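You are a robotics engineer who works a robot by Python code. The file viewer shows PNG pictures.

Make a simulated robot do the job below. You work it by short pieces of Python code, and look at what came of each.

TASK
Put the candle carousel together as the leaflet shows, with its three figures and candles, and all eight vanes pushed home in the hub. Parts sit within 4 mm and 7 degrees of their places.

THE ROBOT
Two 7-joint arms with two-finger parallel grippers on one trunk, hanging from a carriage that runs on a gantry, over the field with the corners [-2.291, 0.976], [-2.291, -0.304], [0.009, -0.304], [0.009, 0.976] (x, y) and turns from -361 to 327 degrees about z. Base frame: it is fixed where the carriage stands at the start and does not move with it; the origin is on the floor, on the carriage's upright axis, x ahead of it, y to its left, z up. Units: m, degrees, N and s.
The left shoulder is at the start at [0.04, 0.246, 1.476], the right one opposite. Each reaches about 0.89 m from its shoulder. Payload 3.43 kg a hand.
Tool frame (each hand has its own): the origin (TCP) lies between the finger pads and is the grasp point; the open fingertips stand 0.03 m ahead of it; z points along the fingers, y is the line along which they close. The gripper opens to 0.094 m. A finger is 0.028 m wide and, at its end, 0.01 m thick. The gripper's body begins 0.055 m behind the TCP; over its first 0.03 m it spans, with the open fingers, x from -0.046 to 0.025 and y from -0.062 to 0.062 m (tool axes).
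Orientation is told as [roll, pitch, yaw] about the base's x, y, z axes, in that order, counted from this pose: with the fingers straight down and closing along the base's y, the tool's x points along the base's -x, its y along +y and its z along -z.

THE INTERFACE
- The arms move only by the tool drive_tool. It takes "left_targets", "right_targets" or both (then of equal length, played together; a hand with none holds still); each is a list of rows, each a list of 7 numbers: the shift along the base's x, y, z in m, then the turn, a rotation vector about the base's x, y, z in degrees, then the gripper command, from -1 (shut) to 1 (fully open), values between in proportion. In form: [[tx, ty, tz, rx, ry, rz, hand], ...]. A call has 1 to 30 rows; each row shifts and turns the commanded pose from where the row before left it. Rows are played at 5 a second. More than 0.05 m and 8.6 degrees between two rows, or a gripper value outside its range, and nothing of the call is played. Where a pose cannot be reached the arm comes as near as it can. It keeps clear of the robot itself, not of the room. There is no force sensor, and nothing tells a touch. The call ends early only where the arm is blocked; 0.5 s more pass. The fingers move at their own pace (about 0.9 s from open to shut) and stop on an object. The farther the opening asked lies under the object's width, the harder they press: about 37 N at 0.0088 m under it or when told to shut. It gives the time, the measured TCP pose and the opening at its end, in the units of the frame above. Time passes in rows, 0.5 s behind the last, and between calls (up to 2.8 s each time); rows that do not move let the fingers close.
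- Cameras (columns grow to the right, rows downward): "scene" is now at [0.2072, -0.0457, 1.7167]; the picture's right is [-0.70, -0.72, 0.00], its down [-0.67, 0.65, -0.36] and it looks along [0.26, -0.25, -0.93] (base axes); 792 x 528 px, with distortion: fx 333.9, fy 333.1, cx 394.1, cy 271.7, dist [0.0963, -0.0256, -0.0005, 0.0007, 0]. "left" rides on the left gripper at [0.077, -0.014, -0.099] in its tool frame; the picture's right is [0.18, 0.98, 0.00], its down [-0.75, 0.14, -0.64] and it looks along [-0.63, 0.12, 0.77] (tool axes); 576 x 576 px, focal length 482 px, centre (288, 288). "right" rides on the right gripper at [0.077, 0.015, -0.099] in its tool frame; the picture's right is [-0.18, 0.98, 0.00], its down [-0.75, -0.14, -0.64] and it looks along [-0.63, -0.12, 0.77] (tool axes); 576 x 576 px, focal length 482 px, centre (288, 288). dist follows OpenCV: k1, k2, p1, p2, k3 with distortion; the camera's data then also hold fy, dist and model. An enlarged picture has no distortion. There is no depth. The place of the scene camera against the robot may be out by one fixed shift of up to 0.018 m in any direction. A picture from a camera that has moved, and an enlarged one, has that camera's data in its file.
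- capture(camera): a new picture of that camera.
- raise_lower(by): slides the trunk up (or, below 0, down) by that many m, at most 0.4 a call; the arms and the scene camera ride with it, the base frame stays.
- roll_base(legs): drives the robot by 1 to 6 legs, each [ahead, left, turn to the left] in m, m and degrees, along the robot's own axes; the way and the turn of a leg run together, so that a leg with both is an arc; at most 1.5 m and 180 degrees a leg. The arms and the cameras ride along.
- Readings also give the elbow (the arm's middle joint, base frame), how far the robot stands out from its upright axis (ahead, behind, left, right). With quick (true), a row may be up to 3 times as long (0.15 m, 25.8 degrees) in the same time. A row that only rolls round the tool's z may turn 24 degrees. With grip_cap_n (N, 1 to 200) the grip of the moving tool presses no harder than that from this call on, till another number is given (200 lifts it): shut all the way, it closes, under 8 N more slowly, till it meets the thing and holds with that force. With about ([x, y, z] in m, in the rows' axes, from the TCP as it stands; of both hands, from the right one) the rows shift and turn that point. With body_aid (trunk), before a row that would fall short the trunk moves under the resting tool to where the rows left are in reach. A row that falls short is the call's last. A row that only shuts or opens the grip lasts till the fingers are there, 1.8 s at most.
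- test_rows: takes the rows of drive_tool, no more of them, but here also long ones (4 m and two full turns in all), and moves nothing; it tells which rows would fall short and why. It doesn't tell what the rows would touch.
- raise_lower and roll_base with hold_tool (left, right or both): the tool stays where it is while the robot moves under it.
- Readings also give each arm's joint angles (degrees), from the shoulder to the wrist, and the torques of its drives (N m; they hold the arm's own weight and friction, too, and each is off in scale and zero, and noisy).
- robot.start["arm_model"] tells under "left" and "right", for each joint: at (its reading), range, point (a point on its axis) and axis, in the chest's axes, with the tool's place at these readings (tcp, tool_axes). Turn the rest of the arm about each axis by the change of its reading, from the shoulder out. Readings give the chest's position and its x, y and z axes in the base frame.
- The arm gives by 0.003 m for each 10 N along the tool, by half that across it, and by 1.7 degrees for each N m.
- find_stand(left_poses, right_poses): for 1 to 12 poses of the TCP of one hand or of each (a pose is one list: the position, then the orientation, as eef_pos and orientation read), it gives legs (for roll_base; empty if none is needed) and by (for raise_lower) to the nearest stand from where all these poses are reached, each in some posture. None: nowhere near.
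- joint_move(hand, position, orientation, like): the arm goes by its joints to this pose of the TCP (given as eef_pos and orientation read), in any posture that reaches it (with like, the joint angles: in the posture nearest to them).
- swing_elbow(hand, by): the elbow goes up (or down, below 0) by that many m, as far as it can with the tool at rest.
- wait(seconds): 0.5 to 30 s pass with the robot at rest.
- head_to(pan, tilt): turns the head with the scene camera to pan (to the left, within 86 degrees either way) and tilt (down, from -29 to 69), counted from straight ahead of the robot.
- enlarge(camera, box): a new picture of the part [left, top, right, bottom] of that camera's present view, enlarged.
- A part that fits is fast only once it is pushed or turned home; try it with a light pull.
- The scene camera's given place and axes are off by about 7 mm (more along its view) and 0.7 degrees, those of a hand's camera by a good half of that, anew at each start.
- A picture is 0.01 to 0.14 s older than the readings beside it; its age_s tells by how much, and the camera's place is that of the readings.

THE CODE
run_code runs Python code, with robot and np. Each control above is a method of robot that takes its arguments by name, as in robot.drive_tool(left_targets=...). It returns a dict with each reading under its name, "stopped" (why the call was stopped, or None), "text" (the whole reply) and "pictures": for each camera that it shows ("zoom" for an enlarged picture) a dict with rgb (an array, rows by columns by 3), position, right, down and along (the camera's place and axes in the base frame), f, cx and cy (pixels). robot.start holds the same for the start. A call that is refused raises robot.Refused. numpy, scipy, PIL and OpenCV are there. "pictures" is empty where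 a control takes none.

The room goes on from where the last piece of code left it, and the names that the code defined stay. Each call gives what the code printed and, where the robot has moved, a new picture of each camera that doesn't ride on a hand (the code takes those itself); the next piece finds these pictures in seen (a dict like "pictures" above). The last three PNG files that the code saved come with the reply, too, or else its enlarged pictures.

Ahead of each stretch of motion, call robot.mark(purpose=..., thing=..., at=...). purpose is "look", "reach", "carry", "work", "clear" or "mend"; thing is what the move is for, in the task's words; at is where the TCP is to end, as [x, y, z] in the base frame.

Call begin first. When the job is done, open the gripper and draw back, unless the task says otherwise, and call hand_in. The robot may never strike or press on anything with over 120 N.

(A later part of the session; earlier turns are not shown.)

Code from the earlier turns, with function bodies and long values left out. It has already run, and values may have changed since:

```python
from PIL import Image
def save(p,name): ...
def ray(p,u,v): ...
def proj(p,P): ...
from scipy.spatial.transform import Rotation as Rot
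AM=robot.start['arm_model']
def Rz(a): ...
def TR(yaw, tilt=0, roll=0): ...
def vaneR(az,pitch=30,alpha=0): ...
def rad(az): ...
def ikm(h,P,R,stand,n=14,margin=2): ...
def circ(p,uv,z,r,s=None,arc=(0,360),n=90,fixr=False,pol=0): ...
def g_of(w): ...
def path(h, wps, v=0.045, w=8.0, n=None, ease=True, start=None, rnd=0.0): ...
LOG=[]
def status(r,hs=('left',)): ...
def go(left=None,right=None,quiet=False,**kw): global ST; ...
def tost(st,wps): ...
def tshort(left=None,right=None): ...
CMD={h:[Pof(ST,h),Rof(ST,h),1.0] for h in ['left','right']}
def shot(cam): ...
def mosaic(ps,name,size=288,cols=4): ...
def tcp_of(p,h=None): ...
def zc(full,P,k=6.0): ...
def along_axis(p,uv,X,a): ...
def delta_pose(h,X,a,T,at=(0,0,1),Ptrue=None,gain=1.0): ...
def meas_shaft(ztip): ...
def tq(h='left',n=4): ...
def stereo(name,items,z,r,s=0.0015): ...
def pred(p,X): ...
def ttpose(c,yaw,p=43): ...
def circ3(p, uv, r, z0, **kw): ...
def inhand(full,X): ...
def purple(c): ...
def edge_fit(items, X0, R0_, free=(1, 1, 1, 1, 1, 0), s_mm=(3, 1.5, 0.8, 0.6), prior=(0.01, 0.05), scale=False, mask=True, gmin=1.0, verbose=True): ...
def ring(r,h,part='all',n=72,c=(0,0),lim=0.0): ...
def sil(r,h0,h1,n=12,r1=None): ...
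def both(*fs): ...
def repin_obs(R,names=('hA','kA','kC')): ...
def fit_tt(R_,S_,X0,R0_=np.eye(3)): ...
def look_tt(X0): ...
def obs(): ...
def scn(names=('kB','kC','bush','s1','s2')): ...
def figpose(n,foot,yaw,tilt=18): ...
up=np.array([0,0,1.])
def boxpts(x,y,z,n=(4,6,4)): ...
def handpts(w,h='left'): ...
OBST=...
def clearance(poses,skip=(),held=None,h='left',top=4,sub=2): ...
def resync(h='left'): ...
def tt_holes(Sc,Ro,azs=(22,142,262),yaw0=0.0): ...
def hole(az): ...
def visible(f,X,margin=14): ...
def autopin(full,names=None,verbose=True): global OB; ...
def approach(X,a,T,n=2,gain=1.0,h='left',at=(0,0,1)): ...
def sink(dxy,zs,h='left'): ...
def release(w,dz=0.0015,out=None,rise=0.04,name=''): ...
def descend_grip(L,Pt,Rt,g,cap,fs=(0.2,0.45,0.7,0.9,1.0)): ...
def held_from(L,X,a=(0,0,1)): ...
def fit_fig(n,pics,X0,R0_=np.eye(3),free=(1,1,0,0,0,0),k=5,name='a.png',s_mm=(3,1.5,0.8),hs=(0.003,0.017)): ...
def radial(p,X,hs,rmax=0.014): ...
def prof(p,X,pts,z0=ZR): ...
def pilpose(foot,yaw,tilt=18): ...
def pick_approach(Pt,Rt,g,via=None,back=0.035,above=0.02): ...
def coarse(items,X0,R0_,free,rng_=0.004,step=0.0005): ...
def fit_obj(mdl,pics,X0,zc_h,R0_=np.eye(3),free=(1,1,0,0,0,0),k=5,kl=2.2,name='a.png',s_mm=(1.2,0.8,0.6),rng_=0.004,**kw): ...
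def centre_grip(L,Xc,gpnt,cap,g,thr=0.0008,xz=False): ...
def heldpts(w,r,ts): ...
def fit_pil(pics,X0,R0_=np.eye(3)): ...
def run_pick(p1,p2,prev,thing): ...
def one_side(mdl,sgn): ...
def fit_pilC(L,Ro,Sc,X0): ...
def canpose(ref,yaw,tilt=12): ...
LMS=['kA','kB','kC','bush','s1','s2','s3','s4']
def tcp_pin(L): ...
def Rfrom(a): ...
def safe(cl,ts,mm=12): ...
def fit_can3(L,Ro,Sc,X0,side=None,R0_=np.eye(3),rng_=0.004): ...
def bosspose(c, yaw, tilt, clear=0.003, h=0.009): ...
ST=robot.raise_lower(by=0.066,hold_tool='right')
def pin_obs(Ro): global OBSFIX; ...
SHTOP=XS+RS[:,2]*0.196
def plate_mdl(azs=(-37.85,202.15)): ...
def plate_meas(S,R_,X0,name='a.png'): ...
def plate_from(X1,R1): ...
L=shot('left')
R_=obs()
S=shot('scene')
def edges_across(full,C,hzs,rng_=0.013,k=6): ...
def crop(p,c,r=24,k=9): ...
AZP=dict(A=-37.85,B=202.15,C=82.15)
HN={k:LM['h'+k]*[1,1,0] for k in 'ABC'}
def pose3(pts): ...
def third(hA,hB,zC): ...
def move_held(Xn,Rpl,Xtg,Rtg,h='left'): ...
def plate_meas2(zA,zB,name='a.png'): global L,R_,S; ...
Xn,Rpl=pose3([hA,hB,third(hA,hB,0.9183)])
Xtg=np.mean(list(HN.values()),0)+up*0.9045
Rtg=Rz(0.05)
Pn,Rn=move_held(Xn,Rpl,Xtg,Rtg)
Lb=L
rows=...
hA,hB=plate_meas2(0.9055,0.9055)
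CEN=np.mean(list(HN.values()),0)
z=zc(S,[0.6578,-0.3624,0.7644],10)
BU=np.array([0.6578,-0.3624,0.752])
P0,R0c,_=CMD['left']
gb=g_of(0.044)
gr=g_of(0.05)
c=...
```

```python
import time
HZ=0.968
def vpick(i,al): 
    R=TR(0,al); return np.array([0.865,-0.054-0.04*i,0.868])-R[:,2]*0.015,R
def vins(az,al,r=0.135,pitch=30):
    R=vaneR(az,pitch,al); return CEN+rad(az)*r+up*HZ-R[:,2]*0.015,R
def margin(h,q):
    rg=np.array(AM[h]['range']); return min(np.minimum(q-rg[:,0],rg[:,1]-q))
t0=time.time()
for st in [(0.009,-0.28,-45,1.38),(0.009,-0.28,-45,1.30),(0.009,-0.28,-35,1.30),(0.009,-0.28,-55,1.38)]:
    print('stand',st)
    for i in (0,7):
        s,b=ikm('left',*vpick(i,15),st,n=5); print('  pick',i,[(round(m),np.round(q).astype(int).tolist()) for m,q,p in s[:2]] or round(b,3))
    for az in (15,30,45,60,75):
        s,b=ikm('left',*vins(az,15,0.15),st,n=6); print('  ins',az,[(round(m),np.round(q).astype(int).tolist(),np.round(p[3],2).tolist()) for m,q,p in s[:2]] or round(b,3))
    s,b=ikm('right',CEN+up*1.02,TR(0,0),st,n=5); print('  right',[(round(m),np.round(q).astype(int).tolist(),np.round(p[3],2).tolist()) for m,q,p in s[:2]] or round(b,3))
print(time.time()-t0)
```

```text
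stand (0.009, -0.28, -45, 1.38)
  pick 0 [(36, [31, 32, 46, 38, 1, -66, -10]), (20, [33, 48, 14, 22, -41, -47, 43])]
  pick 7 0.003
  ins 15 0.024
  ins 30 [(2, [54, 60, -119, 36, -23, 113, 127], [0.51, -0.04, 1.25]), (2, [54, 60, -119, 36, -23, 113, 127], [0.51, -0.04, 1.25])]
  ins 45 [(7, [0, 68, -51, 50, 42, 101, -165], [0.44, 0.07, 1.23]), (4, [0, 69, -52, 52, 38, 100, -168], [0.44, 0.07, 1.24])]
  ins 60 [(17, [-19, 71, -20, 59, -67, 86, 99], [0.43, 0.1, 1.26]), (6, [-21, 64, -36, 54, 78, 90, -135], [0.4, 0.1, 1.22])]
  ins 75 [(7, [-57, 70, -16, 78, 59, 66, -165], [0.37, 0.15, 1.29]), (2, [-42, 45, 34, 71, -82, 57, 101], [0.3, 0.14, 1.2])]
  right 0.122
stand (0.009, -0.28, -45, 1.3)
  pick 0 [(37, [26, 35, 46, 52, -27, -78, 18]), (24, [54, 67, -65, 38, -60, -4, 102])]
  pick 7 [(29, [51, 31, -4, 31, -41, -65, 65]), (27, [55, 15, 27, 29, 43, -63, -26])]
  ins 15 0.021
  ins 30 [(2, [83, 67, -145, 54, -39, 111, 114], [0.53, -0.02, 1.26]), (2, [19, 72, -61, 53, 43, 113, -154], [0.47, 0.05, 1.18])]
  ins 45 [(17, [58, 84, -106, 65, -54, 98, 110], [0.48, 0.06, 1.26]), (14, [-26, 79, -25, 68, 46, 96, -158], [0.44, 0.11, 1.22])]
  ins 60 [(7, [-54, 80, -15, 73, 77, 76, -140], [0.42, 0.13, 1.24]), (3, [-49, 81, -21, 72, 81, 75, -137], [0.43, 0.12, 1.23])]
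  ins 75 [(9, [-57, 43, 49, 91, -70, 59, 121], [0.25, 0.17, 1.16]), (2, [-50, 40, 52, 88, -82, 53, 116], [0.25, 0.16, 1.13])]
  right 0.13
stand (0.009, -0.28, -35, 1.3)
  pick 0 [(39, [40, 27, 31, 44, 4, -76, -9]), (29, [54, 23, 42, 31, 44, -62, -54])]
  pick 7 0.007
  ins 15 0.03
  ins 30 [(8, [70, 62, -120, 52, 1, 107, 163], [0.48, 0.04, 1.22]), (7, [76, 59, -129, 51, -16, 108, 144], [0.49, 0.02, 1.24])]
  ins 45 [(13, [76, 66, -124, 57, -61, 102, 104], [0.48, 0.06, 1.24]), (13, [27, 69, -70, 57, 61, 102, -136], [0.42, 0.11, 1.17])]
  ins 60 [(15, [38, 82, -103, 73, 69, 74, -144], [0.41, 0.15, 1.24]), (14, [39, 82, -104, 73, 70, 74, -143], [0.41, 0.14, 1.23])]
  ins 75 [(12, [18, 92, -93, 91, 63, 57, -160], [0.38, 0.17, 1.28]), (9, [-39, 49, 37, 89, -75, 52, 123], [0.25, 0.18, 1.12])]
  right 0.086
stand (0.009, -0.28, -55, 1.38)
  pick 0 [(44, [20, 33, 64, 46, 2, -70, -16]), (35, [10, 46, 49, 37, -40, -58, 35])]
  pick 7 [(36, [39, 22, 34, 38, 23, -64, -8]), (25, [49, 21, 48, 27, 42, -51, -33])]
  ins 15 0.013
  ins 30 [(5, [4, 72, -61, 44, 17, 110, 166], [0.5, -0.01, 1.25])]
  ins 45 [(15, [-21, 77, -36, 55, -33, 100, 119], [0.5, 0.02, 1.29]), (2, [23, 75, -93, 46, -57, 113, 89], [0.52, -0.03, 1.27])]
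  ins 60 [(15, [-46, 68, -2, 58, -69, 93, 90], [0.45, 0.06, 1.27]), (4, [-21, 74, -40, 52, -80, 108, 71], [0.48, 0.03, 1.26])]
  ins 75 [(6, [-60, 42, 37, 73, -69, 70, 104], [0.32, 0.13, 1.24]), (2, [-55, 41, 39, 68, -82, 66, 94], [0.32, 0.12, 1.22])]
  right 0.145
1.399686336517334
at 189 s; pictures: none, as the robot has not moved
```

```python
HUB=np.array([0.268,-0.1044,0.765])
def short(t): return 'ok' if t.startswith('every') else t.replace('left hand would fall short: ','')[:130]
for st in [(-0.0005,-0.271,-32.3,1.43),(0.009,-0.29,-40,1.475),(0.009,-0.29,-45,1.45),(0.009,-0.28,-50,1.35)]:
    print('stand',st)
    for yaw,tilt,py in ((-85,25,-65),(-85,40,-65),(-85,40,-20)):
        a=bosspose(BU,yaw,tilt); b=bosspose([CEN[0],CEN[1],1.0],py,tilt); c=bosspose([CEN[0],CEN[1],0.9235],py,tilt)
        w=[(a[0]+up*0.15,a[1],0),(a[0],a[1],0),(a[0]+up*0.2,a[1],0),(b[0],b[1],0),(c[0],c[1],0)]
        print('  bush',yaw,tilt,py,short(tshort(tost(st,w))))
    for yaw,tilt,py in ((-45,25,-45),(-20,25,-20),(-20,40,-20),(0,40,0),(-60,25,-60)):
        a=bosspose(HUB,yaw,tilt); b=bosspose([CEN[0],CEN[1],1.02],py,tilt); c=bosspose([CEN[0],CEN[1],0.98],py,tilt)
        w=[(a[0]+up*0.15,a[1],0),(a[0],a[1],0),(a[0]+[0.05,-0.05,0.2],a[1],0),(b[0],b[1],0),(c[0],c[1],0)]
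        print('  hub',yaw,tilt,py,short(tshort(tost(st,w))))
```

```text
stand (-0.0005, -0.271, -32.3, 1.43)
  bush -85 25 -65 ok
  bush -85 40 -65 row 2 (row 2: the arm is stretched; short by 0.009 m and 0.0 degrees; another posture of the arm reaches the last pose)
  bush -85 40 -20 row 2 (row 2: the arm is stretched; short by 0.009 m and 0.0 degrees; another posture of the arm reaches the last pose)
  hub -45 25 -45 ok
  hub -20 25 -20 row 3, 4 (row 3: joint 4 at its end (1 is at the shoulder); short by 0.006 m and 0.0 degrees; another posture of the arm reaches t
  hub -20 40 -20 ok
  hub 0 40 0 ok
  hub -60 25 -60 ok
stand (0.009, -0.29, -40, 1.475)
  bush -85 25 -65 ok
  bush -85 40 -65 row 2 (row 2: the arm is stretched; short by 0.016 m and 0.0 degrees; another posture of the arm reaches the last pose)
  bush -85 40 -20 row 2 (row 2: the arm is stretched; short by 0.016 m and 0.0 degrees; another posture of the arm reaches the last pose)
  hub -45 25 -45 ok
  hub -20 25 -20 ok
  hub -20 40 -20 ok
  hub 0 40 0 ok
  hub -60 25 -60 ok
stand (0.009, -0.29, -45, 1.45)
  bush -85 25 -65 ok
  bush -85 40 -65 ok
  bush -85 40 -20 ok
  hub -45 25 -45 ok
  hub -20 25 -20 row 4 (row 4: joint 4 at its end (1 is at the shoulder); short by 0.151 m and 0.0 degrees; another posture of the arm reaches the 
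  hub -20 40 -20 ok
  hub 0 40 0 ok
  hub -60 25 -60 ok
stand (0.009, -0.28, -50, 1.35)
  bush -85 25 -65 row 4 (row 4: joint 4, 5 at its end (1 is at the shoulder); short by 0.007 m and 1.0 degrees; another posture of the arm reaches t
  bush -85 40 -65 row 4 (row 4: joint 4, 5 at its end (1 is at the shoulder); short by 0.004 m and 0.0 degrees; another posture of the arm reaches t
  bush -85 40 -20 row 4, 5 (row 4: joint 4, 5 at its end (1 is at the shoulder); short by 0.059 m and 16.0 degrees; another posture of the arm reach
  hub -45 25 -45 row 1, 3, 4, 5 (row 1: joint 3, 4 at its end (1 is at the shoulder); short by 0.08 m and 7.0 degrees; the last pose is in reach wi
  hub -20 25 -20 row 1, 3, 4, 5 (row 1: joint 4, 5 at its end (1 is at the shoulder); short by 0.092 m and 14.0 degrees; the last pose is in reach 
  hub -20 40 -20 row 1, 3, 4, 5 (row 1: joint 1, 5 at its end (1 is at the shoulder); short by 0.025 m and 4.0 degrees; the last pose is in reach w
  hub 0 40 0 row 1, 3, 4, 5 (row 1: joint 1, 4, 5 at its end (1 is at the shoulder); short by 0.039 m and 8.0 degrees; the last pose is in reac
  hub -60 25 -60 row 1, 2, 3, 4, 5 (row 1: the arm would meet the robot's body; short by 0.078 m and 3.0 degrees; another posture of the arm reache
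at 189 s; pictures: scene
```

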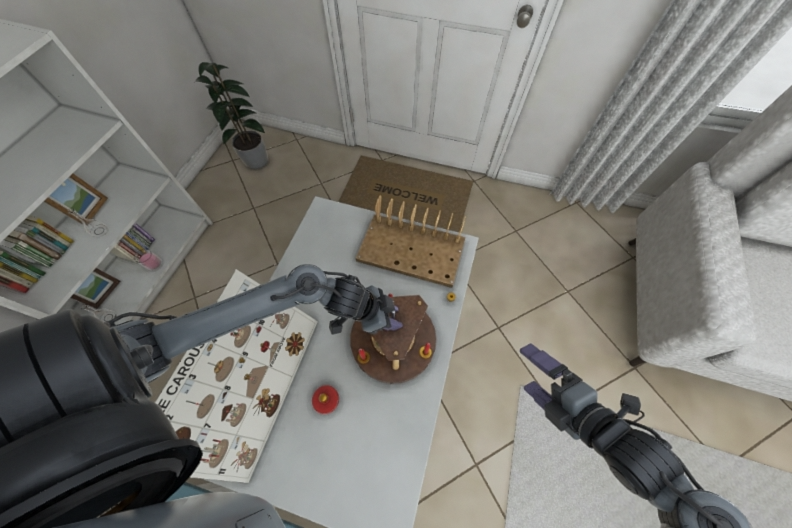

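```python
P0,R0c,_=CMD['left']; P1=P0+[-0.0008,-0.0004,0.0012]
a=bosspose(BU,-85,25)
p1=[(P1,R0c,-1),(P1,R0c,gr)]+[(P1-R0c[:,2]*0.008,R0c,gr),(P1-R0c[:,2]*0.03+up*0.003,R0c,gr),(P1-R0c[:,2]*0.045+up*0.025,R0c,gr),(P1-R0c[:,2]*0.045+up*0.05+[0.015,0,0],R0c,gr)]
p2=path('left',[(np.array([0.58,-0.25,1.015]),TR(-74,26),gb),(a[0]+[0,0.015,0.16],a[1],gb),(a[0]+up*0.085,a[1],gb)],start=p1[-1],v=0.04)
print(tshort(p1+p2),clearance(p1+p2,skip=('bush','top_0','topboss','table','top_B0','top_C0'),top=6))
robot.mark(purpose='clear',thing='top plate',at=[float(x) for x in p1[-1][0]]); go(p1[:2],quiet=True); print(ST['left_opening'])
go(p1[2:],quiet=True)
robot.mark(purpose='reach',thing='brass bush',at=[float(x) for x in a[0]]); go(p2)
R_old=obs(); Pr0=tcp_of(R_old)
ST=robot.raise_lower(by=-0.05,hold_tool='right'); LOG.append(ST['text']); print(ST['stopped']); resync('left'); status(ST,('left','right'))
L=shot('left'); R_=obs(); S=shot('scene'); save(L,'a.png'); save(R_,'b.png'); print((tcp_of(R_)[0]-Pr0[0])*1000)
```

```text
every row is in reach shaft 0 (finger, row 0); top_A0 7 (finger, row 0); top_B1 18 (finger, row 1); top_C1 29 (finger, row 1); pB 32 (finger, row 1); top_A1 33 (finger, row 1)
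0.05
left pos [ 0.655  -0.3545  0.8731] ori [-0.4, -25.0, -85.0] open 0.0439 err mm [-2.3  2.3  0.1] rot err [-0.03  0.36 -0.17] q [43.9, 17.9, -30.2, 20.0, -49.9, -18.9, -1.7] elbow [0.4199, -0.1425, 1.2595] chest z 1.4746 t 193.4
None
left pos [ 0.6563 -0.3551  0.8223] ori [-0.4, -25.0, -85.0] open 0.0439 err mm [-1.1 -0.9 -0.3] rot err [-0.02  0.08 -0.1 ] q [43.8, 17.6, -28.9, 19.8, -49.7, -19.8, -2.7] elbow [0.4193, -0.1416, 1.2111] chest z 1.4252 t 194.8
right pos [ 0.4141 -0.5468  1.0382] ori [-54.7, -1.7, 134.3] open 0.0942 err mm [-0.5  0.8  0.8] rot err [-0.03 -0.07 -0.11] q [20.4, 9.7, -13.5, 86.6, -77.3, -26.6, -67.0] elbow [-0.003, -0.623, 1.1192] chest z 1.4252 t 194.8
[-0.1002 -0.1623  1.002 ]
at 195 s; pictures: scene, a.png, b.png
```

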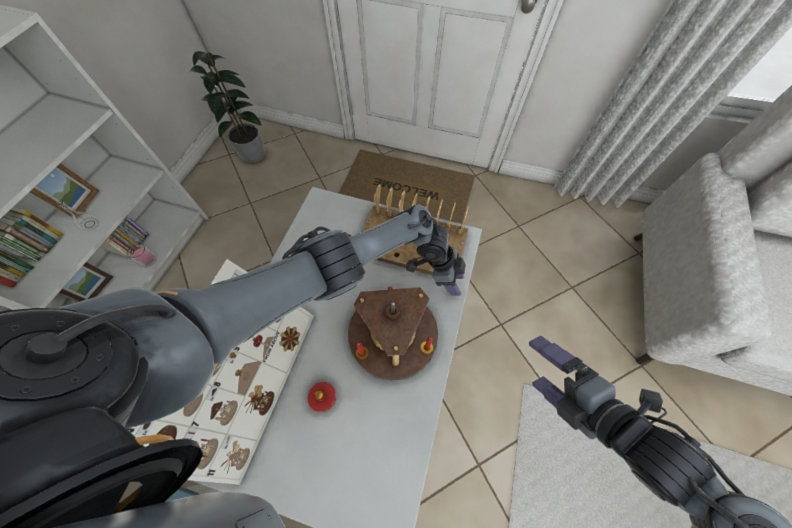

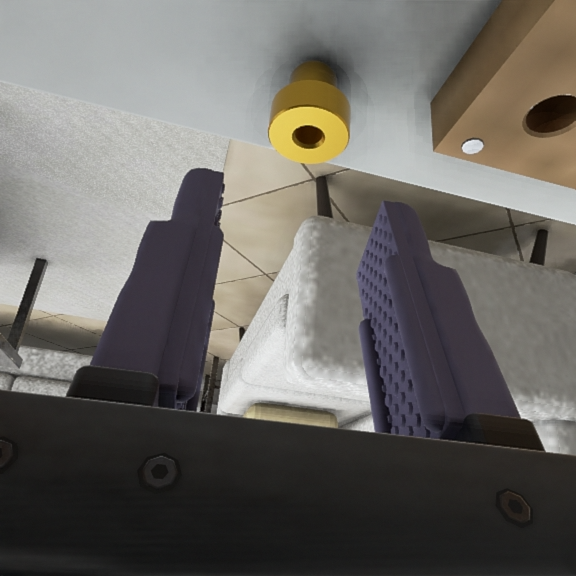

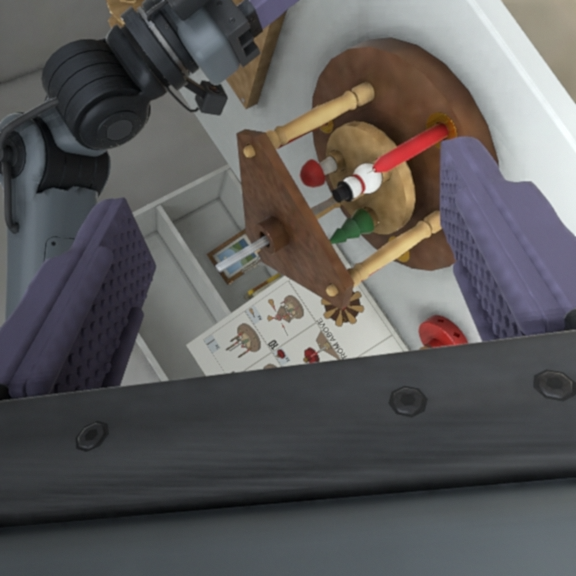

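```python
LMS.remove('bush'); autopin(S)
z=zc(L,[0.6578,-0.3624,0.752],4); save(z,'b.png')
bu=both(ring(0.0122,0.0,'all',72),ring(0.0049,0,'all',36),sil(0.013,-0.011,-0.002,6))
Xb,_=fit_obj(bu,[L],[0.6578,-0.3624,0.7644],-0.01,free=(1,1,0,0,0,0),kl=4,rng_=0.004,scale=True)
zs=[zc(S,CEN+up*0.93,8),zc(R_,CEN+up*0.95,6)]
mosaic(zs,'c.png',528,2)
```

```text
scene pin ['kB', 'kC', 's3', 's4'] [-0.03  0.22 -0.19] [-0.009  0.004 -0.011] res 0.24
fit [ 0.6602 -0.3624  0.7644] axis [0. 0. 1.] scale 1.0266 n [120] mad 0.079 sd [0.04 0.04 2.17]
at 195 s; pictures: b.png, a.png, c.png
```

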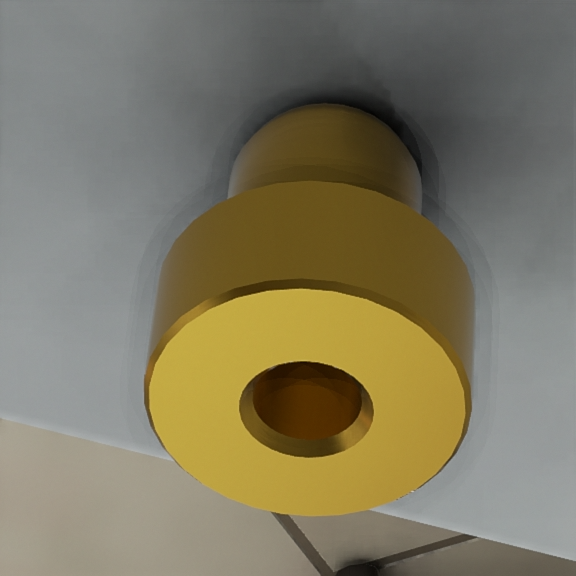

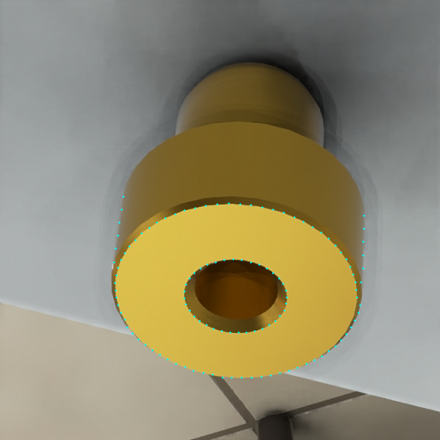

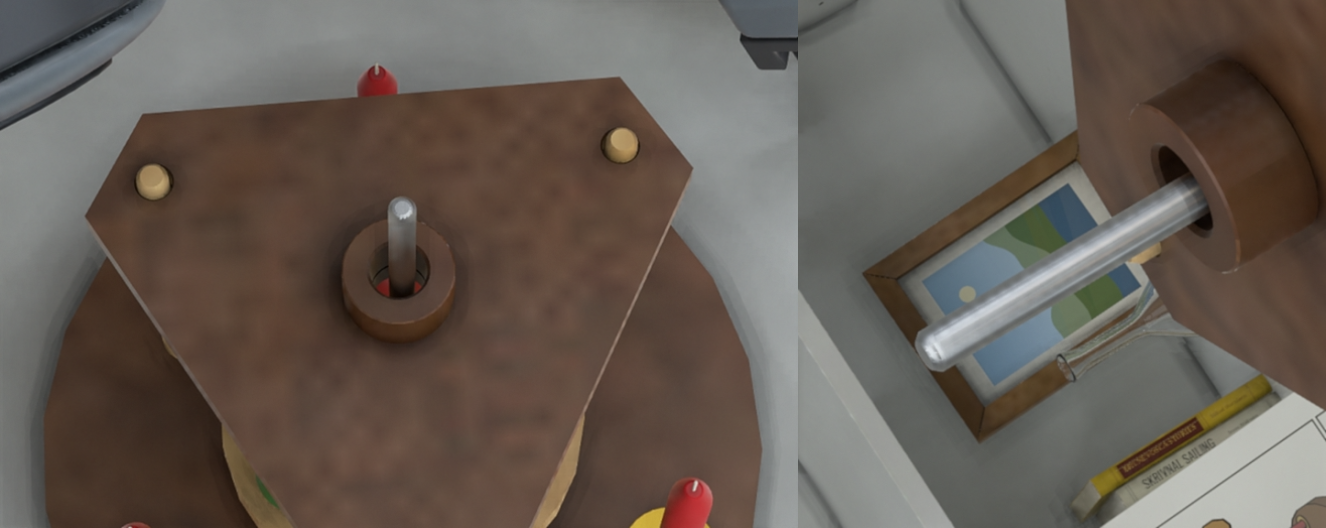

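```python
z=zc(L,[0.6578,-0.3624,0.752],4)
def hat(z,X,uv,r):
    d=ray(z,*uv); o=z['position']; v=(o-X)*[1,1,0]; dd=np.linalg.norm(v); t=(dd-r)/np.linalg.norm(d[:2]); return (o+d*t)[2]
print('head bottom',hat(z,Xb,(318,181),0.0133),'small end bottom',hat(z,Xb,(328,103),0.0075))
prof(z,Xb,[('small L',(229,190)),('small R',(422,195)),('head L',(153,330)),('head R',(474,330))],z0=0.738)
shm=both(sil(0.004,-0.045,-0.003,20),ring(0.004,-0.0012,'far',24,lim=0.2))
Xs,Rs=fit_obj(shm,[S,R_],SHTOP,-0.02,free=(1,1,1,1,1,0),k=8,name='a.png',rng_=0.0,prior=(0.003,0.01))
Xbo,_=fit_obj(both(ring(0.0171,0.0167,'all',90),sil(0.0177,0.004,0.013,6),ring(0.0177,0.0,'near',60,lim=0.3)),[S,R_],CEN+up*0.9066,0.01,free=(1,1,1,0,0,0),k=8,name='b.png',rng_=0.002)
print(CEN)
```

```text
head bottom 0.7542144106813179 small end bottom 0.7386406285915825
   small L h 3.5 r 8.1
   small R h 2.3 r 8.1
   head L h 20.6 r 12.9
   head R h 17.8 r 12.9
fit [ 0.4784 -0.2305  0.9777] axis [ 0.     -0.0064  1.    ] scale 1.0000 n [51, 38] mad 0.039 sd [0.12 0.06 0.1  2.24 3.64]
fit [ 0.4807 -0.2285  0.907 ] axis [0. 0. 1.] scale 1.0000 n [119, 115] mad 0.107 sd [0.03 0.05 0.03]
[ 0.4801 -0.2288  0.    ]
at 195 s; pictures: a.png, b.png
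```

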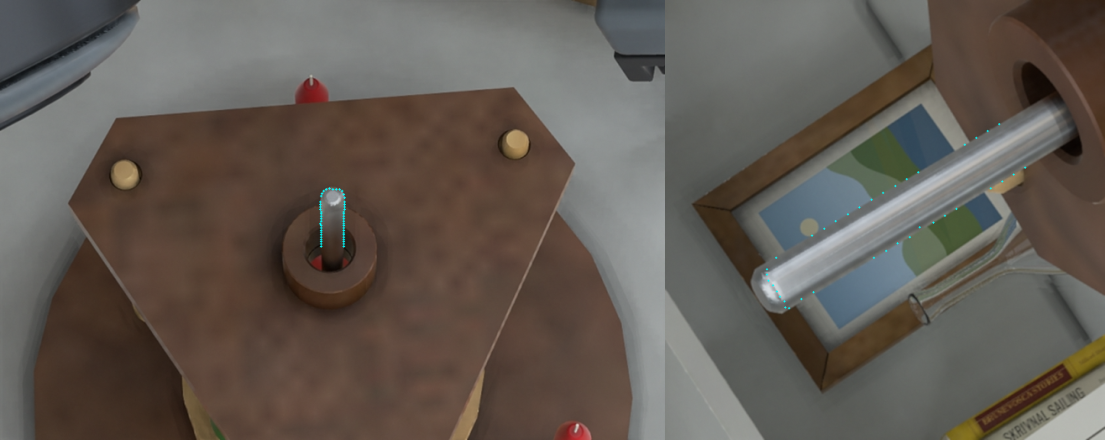

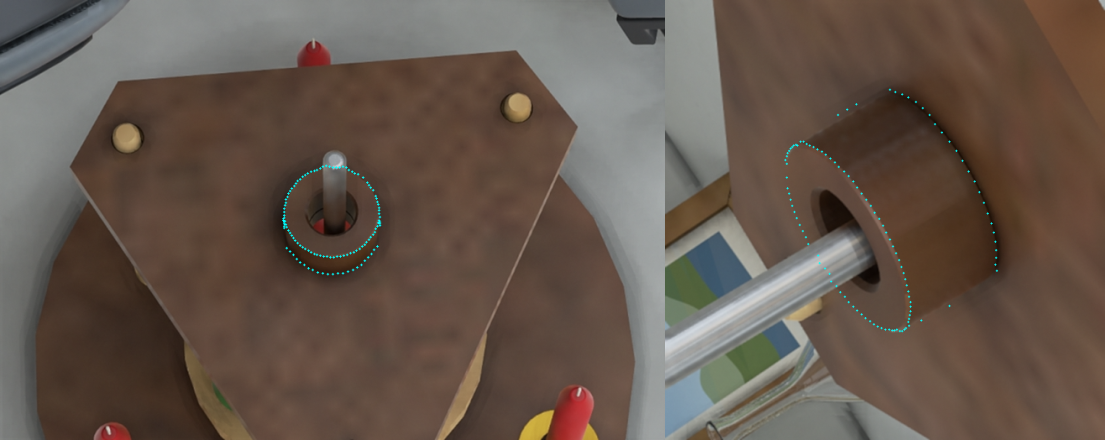

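```python
Rt=TR(-85,25); Pt=np.array([Xb[0],Xb[1],0])-Rt@[0.009,0,0.03]; Pt[2]=0.7542+0.0015-(Rt@[0.0138,0,0.03])[2]
print(Pt,tcp_of(L)[0])
descend_grip(L,Pt,Rt,gb,20)
L=shot('left'); save(L,'c.png'); tq(n=2)
bu=both(ring(0.0125,0.0,'all',72),ring(0.005,0,'all',36),sil(0.013,-0.009,-0.002,6),ring(0.013,-0.0102,'near',48,lim=0.3))
P_,R__=tcp_of(L); X0=P_+Rt@Rt.T@(np.array([Xb[0],Xb[1],0.7644])-Pt)
Xb2,Rb2=fit_obj(bu,[L],X0,-0.006,free=(1,1,1,1,1,0),kl=3.5,rng_=0.003,prior=(0.002,0.02))
print(inhand(L,Xb2),R__.T@Rb2[:,2])
```

```text
[ 0.6598 -0.3579  0.7887] [ 0.6584 -0.3533  0.823 ]
left pos [ 0.6594 -0.3593  0.789 ] ori [0.2, -24.8, -85.1] open 0.025 err mm [ 0.6 -0.5  0.6] rot err [ 0.23 -0.24  0.08] q [42.8, 7.5, 25.8, 9.3, -17.1, -44.2, -64.8] elbow [0.4062, -0.1675, 1.1997] chest z 1.4252 t 197.7
left TCP [ 0.6584 -0.3576  0.7889] err mm [-0.38  1.2   0.54] deg [ 0.1  -0.35  0.06]
[0.6563, -0.3551, 0.8223] [18.7, 5.08, 3.76, 5.59, 0.07, 0.55, -0.12]
[0.6594, -0.3593, 0.789] [18.24, 4.26, 1.27, 6.45, -0.62, 0.24, -0.12]
fit [ 0.6591 -0.3617  0.765 ] axis [-0.0008 -0.0073  1.    ] scale 1.0000 n [117] mad 0.075 sd [0.09 0.29 0.21 3.62 4.52]
[0.0063 0.0002 0.0234] [-0.4283  0.0034 -0.9036]
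at 198 s; pictures: scene, c.png, a.png
```

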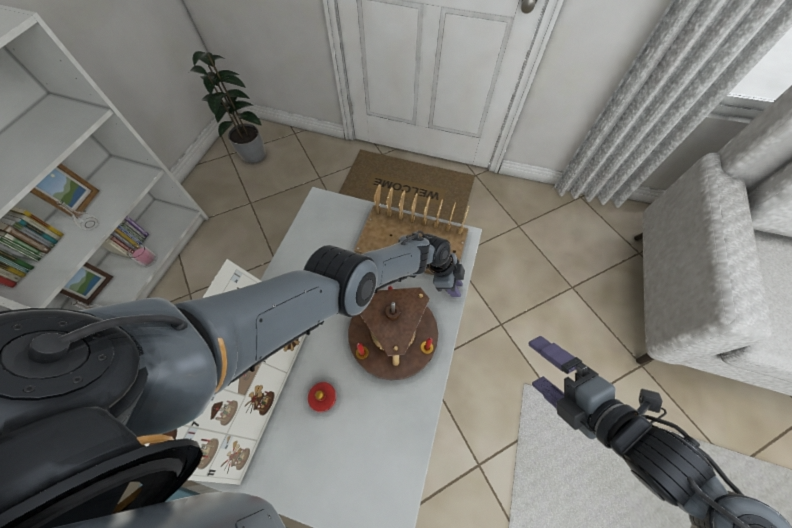

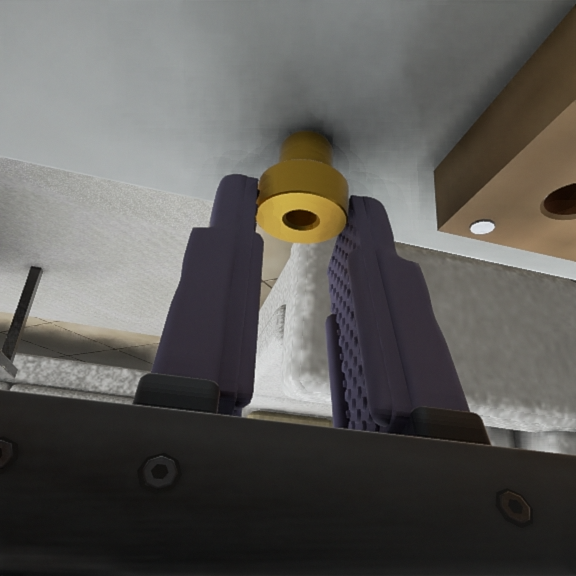

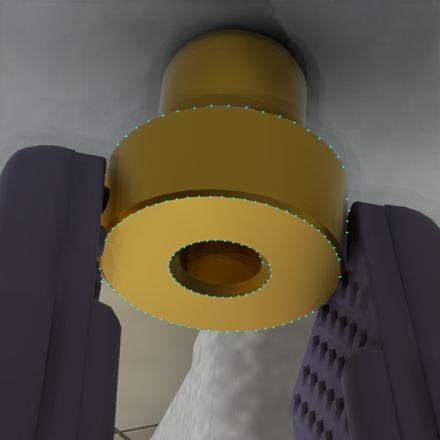

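```python
HB=dict(p=inhand(L,Xb2),a=R__.T@up); SHT=np.array([0.4784,-0.2305,0.9785])
OBST.pop('bush',None)
resync('left'); P0,R0c,_=CMD['left']; Rn=TR(-65,25); Rn=Rot.align_vectors([up],[Rn@HB['a']])[0].as_matrix()@Rn
Pn=SHT+up*(0.008+0.026)-Rn@HB['p']
p=path('left',[(P0+up*0.1,R0c,-1),(np.array([0.62,-0.32,0.99]),Rz(8)@R0c,-1),(Pn+[0.04,-0.025,0.006],Rn,-1),(Pn,Rn,-1)],v=0.04)
BUH=dict(w=0.025,pts=[('bush',np.array([HB['p']-HB['a']*0.018]),0.009)])
print(len(p),tshort(p+[(Pn-up*0.08,Rn,-1)]),clearance(p,held=BUH,skip=('table',),top=5))
robot.mark(purpose='carry',thing='brass bush',at=[float(x) for x in Pn-up*0.078]); go(p)
L=shot('left'); R_=obs(); S=shot('scene'); autopin(S)
mosaic([zc(L,SHT+up*0.008,3),zc(R_,SHT+up*0.008,6),zc(S,SHT+up*0.01,8)],'a.png',440,3)
```

```text
12 every row is in reach shaft 8 (bush, row 11); rack 19 (finger, row 0); top_A1 22 (body, row 0); cA 38 (cam, row 0); pA 38 (body, row 0)
left pos [ 0.4757 -0.2254  1.037 ] ori [0.1, -24.9, -65.0] open 0.0251 err mm [-0.7  1.5  0.6] rot err [-0.04  0.18  0.04] q [-0.3, 63.7, -16.5, 126.6, -64.7, -31.4, 83.4] elbow [0.352, 0.1527, 1.2654] chest z 1.4263 t 200.8
scene pin ['kB', 'kC', 's1', 's3', 's4'] [-0.04  0.54  0.19] [-0.029  0.01  -0.009] res 0.34
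at 201 s; pictures: scene, a.png
```

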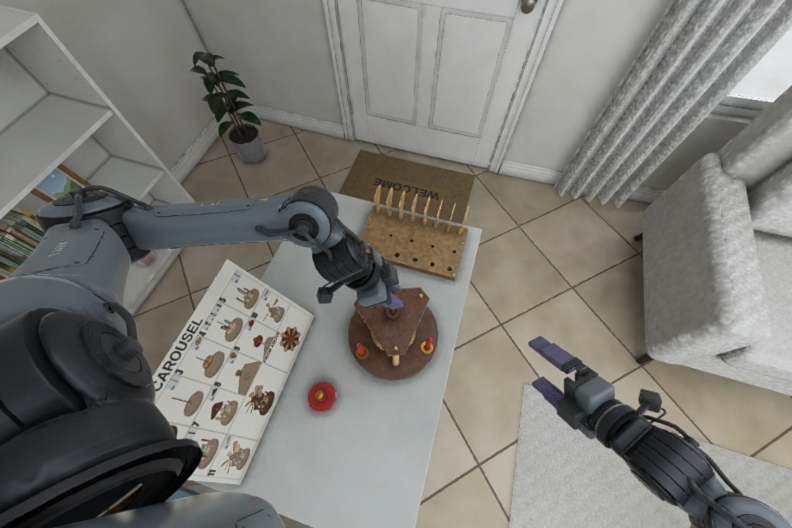

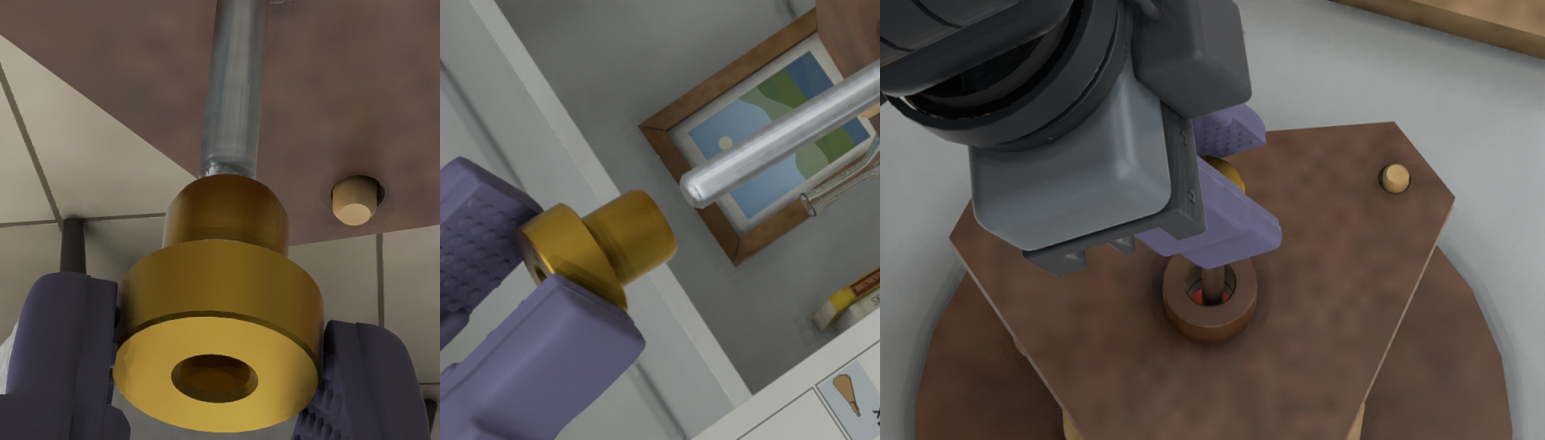

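```python
bu=both(ring(0.0125,0.0,'all',72),ring(0.005,0,'all',36),sil(0.013,-0.009,-0.002,6),ring(0.013,-0.0102,'near',48,lim=0.3),sil(0.0081,-0.023,-0.014,8))
bu_side=both(sil(0.013,-0.009,-0.002,6),ring(0.013,-0.0102,'near',48,lim=0.1),sil(0.0081,-0.023,-0.013,10))
bossm=both(ring(0.0171,0.0167,'all',90),sil(0.0177,0.004,0.013,6),ring(0.0177,0.0,'near',60,lim=0.3))
shs=sil(0.004,-0.03,-0.004,16)
def lat(full,mdl,X0,hh,k,R0_=np.eye(3),vert=False):
    z=zc(full,X0+up*hh,k); v=X0-z['position']; az=np.degrees(np.arctan2(v[1],v[0])); F=Rz(az)
    Xf,_=edge_fit([(z,mdl)],X0,R0_,free=(1,1,1,0,0,0),s_mm=(2,1.2,0.8,0.6),prior=(0.002,0.01),verbose=False)
    return Xf,F[:,1],z
P_,R__=tcp_of(L); XbL0=P_+R__@HB['p']
XbL,RbL=fit_obj(bu,[L],XbL0,-0.012,free=(1,1,1,1,1,0),kl=3.2,rng_=0,prior=(0.002,0.02),name='b.png'); print('inhand',inhand(L,XbL),HB['p'])
XsL,wL,z1=lat(L,shs,SHT,-0.015,4)
XsR,wR,z2=lat(R_,shs,SHT,-0.015,6)
XbR,_,z3=lat(R_,bu_side,XbL,-0.012,6)
botL=XbL-RbL[:,2]*0.026
dL=(XsL-botL)@wL; dR=(XsR-XbR)@wR
d=np.linalg.solve(np.array([wL[:2],wR[:2]]),[dL,dR]); print('dL,dR',dL*1000,dR*1000,'->',d*1000,'XbR',XbR,'XsL',XsL,'XsR',XsR)
XboL,_=fit_obj(bossm,[L],Xbo,0.01,free=(1,1,1,0,0,0),kl=4,rng_=0.004,name='c.png'); print('L offset',(XboL-Xbo)*1000,'bush true',XbL-(XboL-Xbo),'d',(SHT-(botL-(XboL-Xbo)))*1000)
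mosaic([z1,z2,z3],'a.png',440,3)
```

```text
fit [ 0.4777 -0.2279  1.0134] axis [ 0.0008 -0.0089  1.    ] scale 1.0000 n [123] mad 0.065 sd [0.17 0.23 0.2  3.33 3.1 ]
inhand [0.0062 0.0002 0.0234] [0.0063 0.0002 0.0234]
dL,dR -0.38711256574302844 -0.08948273025449875 -> [-0.0261 -0.6676] XbR [ 0.48   -0.2227  1.0109] XsL [ 0.4805 -0.2326  0.9785] XsR [ 0.4787 -0.2303  0.9785]
fit [ 0.4844 -0.2324  0.9003] axis [0. 0. 1.] scale 1.0000 n [55] mad 0.048 sd [0.16 0.22 0.33]
L offset [ 3.6382 -3.9581 -6.7329] bush true [ 0.4741 -0.2239  1.0201] d [  4.3524  -6.7985 -15.6432]
at 201 s; pictures: b.png, c.png, a.png
```

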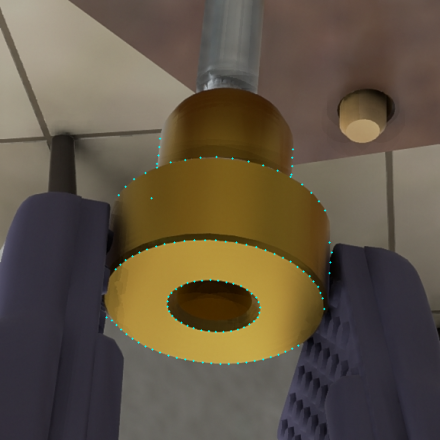

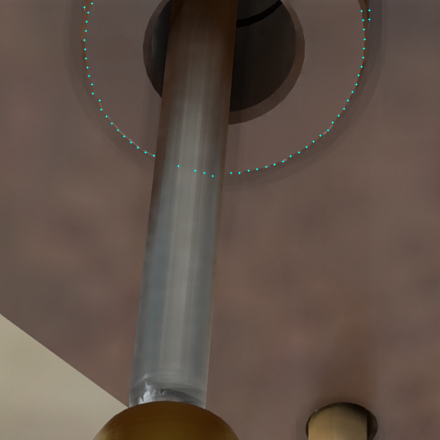

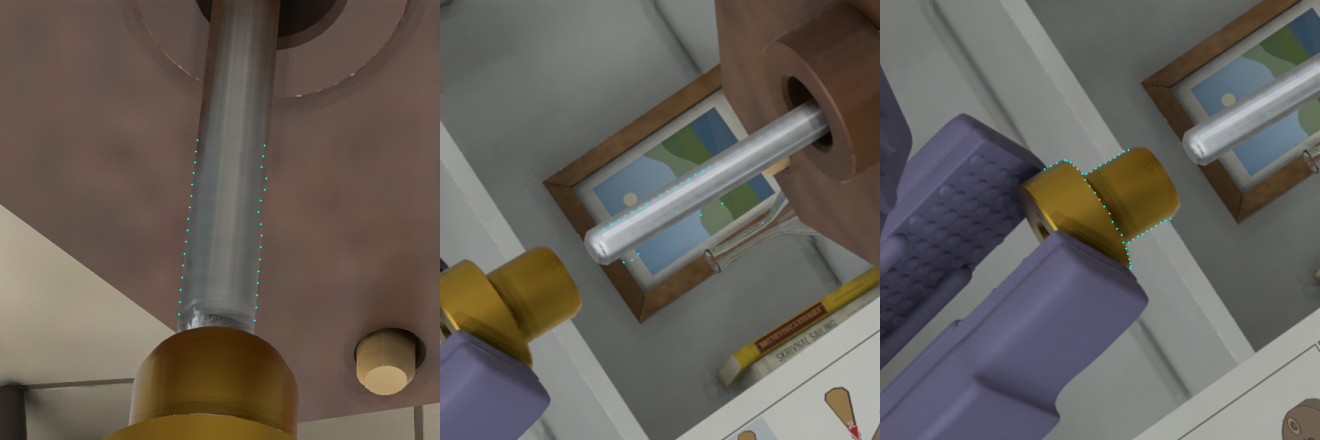

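```python
edges_across(R_,SHT,(0.94,0.955,0.965,0.972,0.99,0.995),rng_=0.011)
z=zc(R_,SHT+up*0.004,12); 
z['_ov']=[proj(z,np.array([SHT+[0.004*np.cos(t),0.004*np.sin(t),-0.0012] for t in np.linspace(0,6.28,30)]+[SHT+[0.0028*np.cos(t),0.0028*np.sin(t),0] for t in np.linspace(0,6.28,30)]))]
z2=zc(L,SHT,8); XsL_=np.array([0.4784,-0.2305,0.9785])+wL*((XsL-SHT)@wL)
z2['_ov']=[proj(z2,np.array([XsL_+[0.004*np.cos(t),0.004*np.sin(t),-0.0012] for t in np.linspace(0,6.28,30)]+[XsL_+[0.0028*np.cos(t),0.0028*np.sin(t),0] for t in np.linspace(0,6.28,30)]))]
mosaic([z,z2],'a.png',576,2); print(XsL_)
```

```text
z 0.94 [(np.float64(-4.3), 8), (np.float64(-3.5), 5), (np.float64(-2.0), 10), (np.float64(-0.6), 4), (np.float64(0.9), 14), (np.float64(2.3), 3), (np.float64(7.4), 15), (np.float64(8.5), 5), (np.float64(10.1), 4)]
  z 0.955 [(np.float64(-5.7), 3), (np.float64(-4.3), 10), (np.float64(-3.5), 8), (np.float64(-2.0), 12), (np.float64(-0.8), 4), (np.float64(0.9), 12), (np.float64(2.2), 5), (np.float64(8.2), 10), (np.float64(9.0), 4), (np.float64(10.2), 11), (np.float64(10.7), 9)]
  z 0.965 [(np.float64(-7.9), 2), (np.float64(-4.3), 9), (np.float64(-3.5), 8), (np.float64(-2.0), 9), (np.float64(-0.8), 3), (np.float64(0.9), 10), (np.float64(2.2), 5), (np.float64(8.7), 6), (np.float64(10.1), 5), (np.float64(10.8), 8)]
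  z 0.972 [(np.float64(-5.5), 4), (np.float64(-4.2), 11), (np.float64(-3.5), 9), (np.float64(-2.1), 7), (np.float64(1.0), 13), (np.float64(2.3), 4), (np.float64(10.1), 5)]
  z 0.99 [(np.float64(-8.1), 11), (np.float64(7.6), 10)]
  z 0.995 [(np.float64(-8.1), 19), (np.float64(7.8), 12)]
  w [-0.985   0.1726  0.    ]
[ 0.4789 -0.2302  0.9785]
at 201 s; pictures: a.png
```

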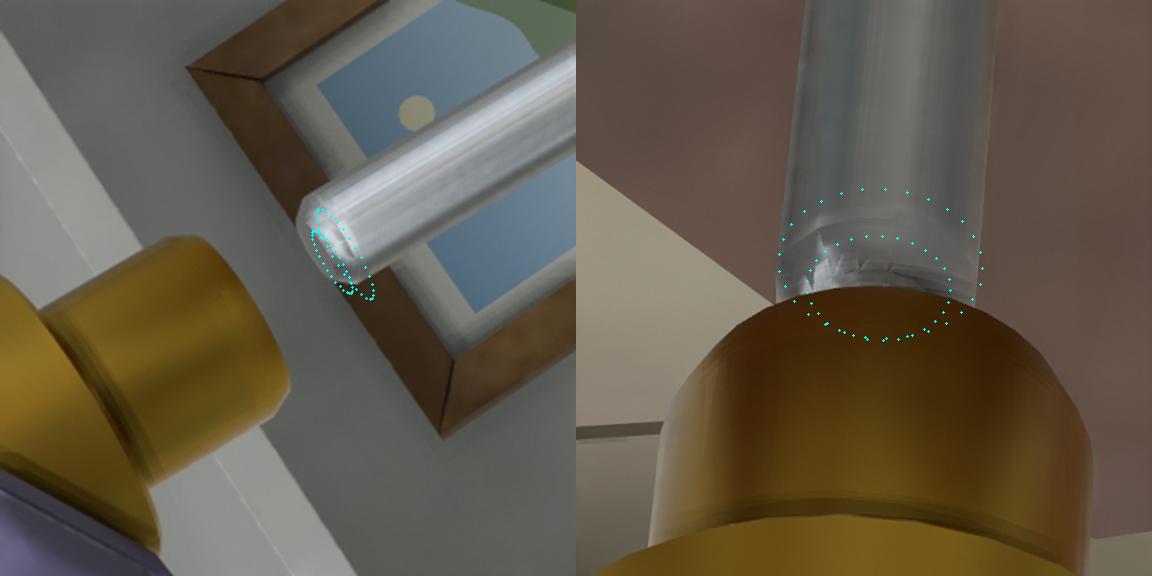

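```python
go(sink((0.001,-0.0027),(0.002,0.004,0.0045)))
L=shot('left'); R_=obs()
P_,R__=tcp_of(L); XbL=P_+R__@HB['p']; botL=XbL-R__@HB['a']*0.026
XsL,wL,z1=lat(L,shs,SHT,-0.015,4); dL=(XsL-botL)@wL; print('dL',dL*1000,botL)
edges_across(R_,SHT,(0.965,0.972,0.987,0.991),rng_=0.011)
mosaic([z1,zc(R_,SHT+up*0.004,12)],'a.png',576,2)
```

```text
left pos [ 0.4778 -0.2303  1.033 ] ori [0.2, -24.9, -65.0] open 0.0251 err mm [ 0.4 -0.7  1.1] rot err [0.   0.1  0.08] q [0.5, 62.6, -17.3, 125.5, -64.7, -32.0, 82.6] elbow [0.3519, 0.1497, 1.2634] chest z 1.4263 t 201.8
dL 0.16184299427354965 [ 0.4802 -0.2328  0.9809]
  z 0.965 [(np.float64(-7.7), 3), (np.float64(-4.2), 10), (np.float64(-3.4), 9), (np.float64(-2.0), 9), (np.float64(-0.6), 2), (np.float64(1.0), 11), (np.float64(2.3), 6), (np.float64(8.8), 6), (np.float64(10.2), 6), (np.float64(10.8), 8)]
  z 0.972 [(np.float64(-5.4), 4), (np.float64(-4.1), 10), (np.float64(-3.3), 9), (np.float64(-2.0), 8), (np.float64(1.0), 13), (np.float64(2.3), 4), (np.float64(10.4), 5)]
  z 0.987 [(np.float64(-10.6), 7), (np.float64(5.6), 10)]
  z 0.991 [(np.float64(-10.6), 15), (np.float64(5.3), 11)]
  w [-0.9849  0.1729  0.    ]
at 202 s; pictures: scene, a.png
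```

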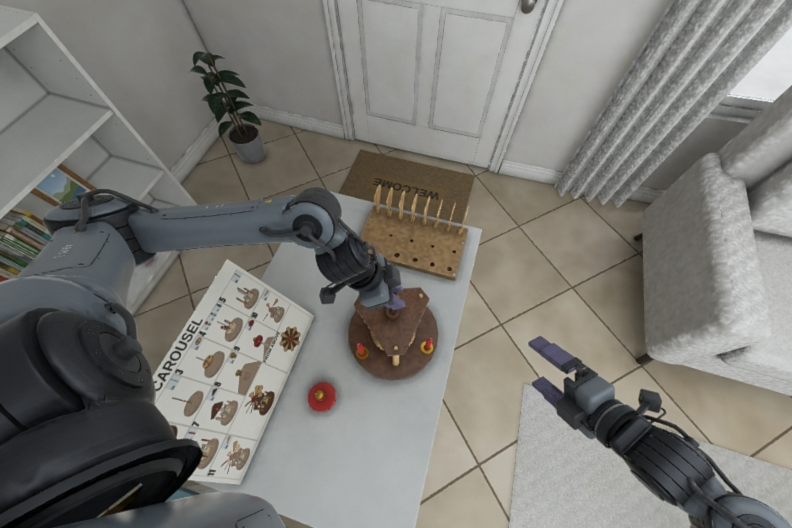

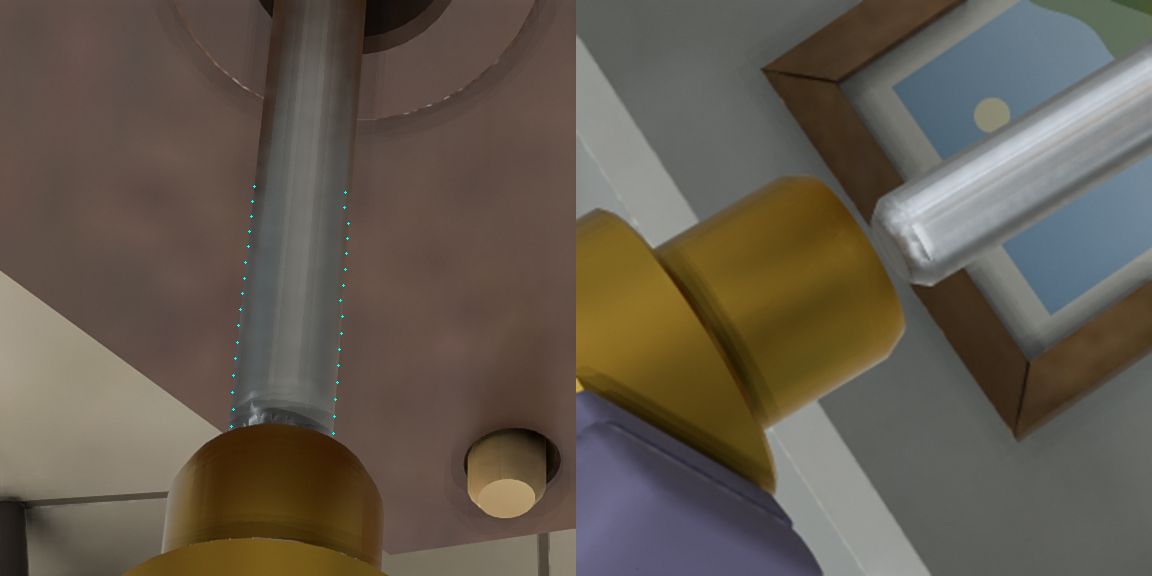

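```python
go(sink((-0.0005,0.0015),(0.0005,0.0015,0.004,0.007,0.010))); tq(n=2)
L=shot('left'); R_=obs()
P_,R__=tcp_of(L); XbL,RbL=fit_obj(bu,[L],P_+R__@HB['p'],-0.012,free=(1,1,1,1,1,0),kl=3.2,rng_=0,prior=(0.002,0.02),name='b.png'); print('inhand',inhand(L,XbL),HB['p'])
edges_across(R_,SHT,(0.94,0.96,0.976,0.98),rng_=0.012)
mosaic([zc(L,SHT-up*0.02,2.5),zc(R_,SHT-up*0.02,6)],'a.png',576,2)
```

```text
left pos [ 0.4769 -0.2286  1.0209] ori [0.2, -24.9, -65.0] open 0.0251 err mm [ 0.  -0.5 -1. ] rot err [0.   0.1  0.08] q [-0.9, 62.1, -17.7, 124.6, -62.6, -32.7, 80.3] elbow [0.3479, 0.1495, 1.2602] chest z 1.4263 t 203.1
[0.4778, -0.2303, 1.033] [7.54, 12.31, 9.01, 4.66, 0.93, 0.18, -0.08]
[0.4769, -0.2286, 1.0209] [6.6, 12.63, 9.22, 5.2, 1.0, 0.06, -0.09]
fit [ 0.478  -0.2327  0.9978] axis [-0.0005 -0.0083  1.    ] scale 1.0000 n [122] mad 0.062 sd [0.17 0.24 0.2  3.35 3.03]
inhand [0.0061 0.0002 0.0234] [0.0063 0.0002 0.0234]
  z 0.94 [(np.float64(-5.3), 3), (np.float64(-4.0), 10), (np.float64(-3.1), 6), (np.float64(-1.8), 11), (np.float64(-0.2), 7), (np.float64(1.3), 14), (np.float64(2.7), 6), (np.float64(7.6), 17), (np.float64(8.7), 5), (np.float64(10.2), 5), (np.float64(11.4), 7)]
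  z 0.96 [(np.float64(-5.2), 4), (np.float64(-3.9), 11), (np.float64(-3.0), 8), (np.float64(-1.7), 12), (np.float64(-0.3), 3), (np.float64(1.4), 12), (np.float64(2.7), 8), (np.float64(8.7), 6), (np.float64(10.5), 8)]
  z 0.976 [(np.float64(-9.2), 8), (np.float64(7.2), 26)]
  z 0.98 [(np.float64(-9.2), 8), (np.float64(7.2), 15)]
  w [-0.9849  0.1731  0.    ]
at 203 s; pictures: scene, b.png, a.png
```

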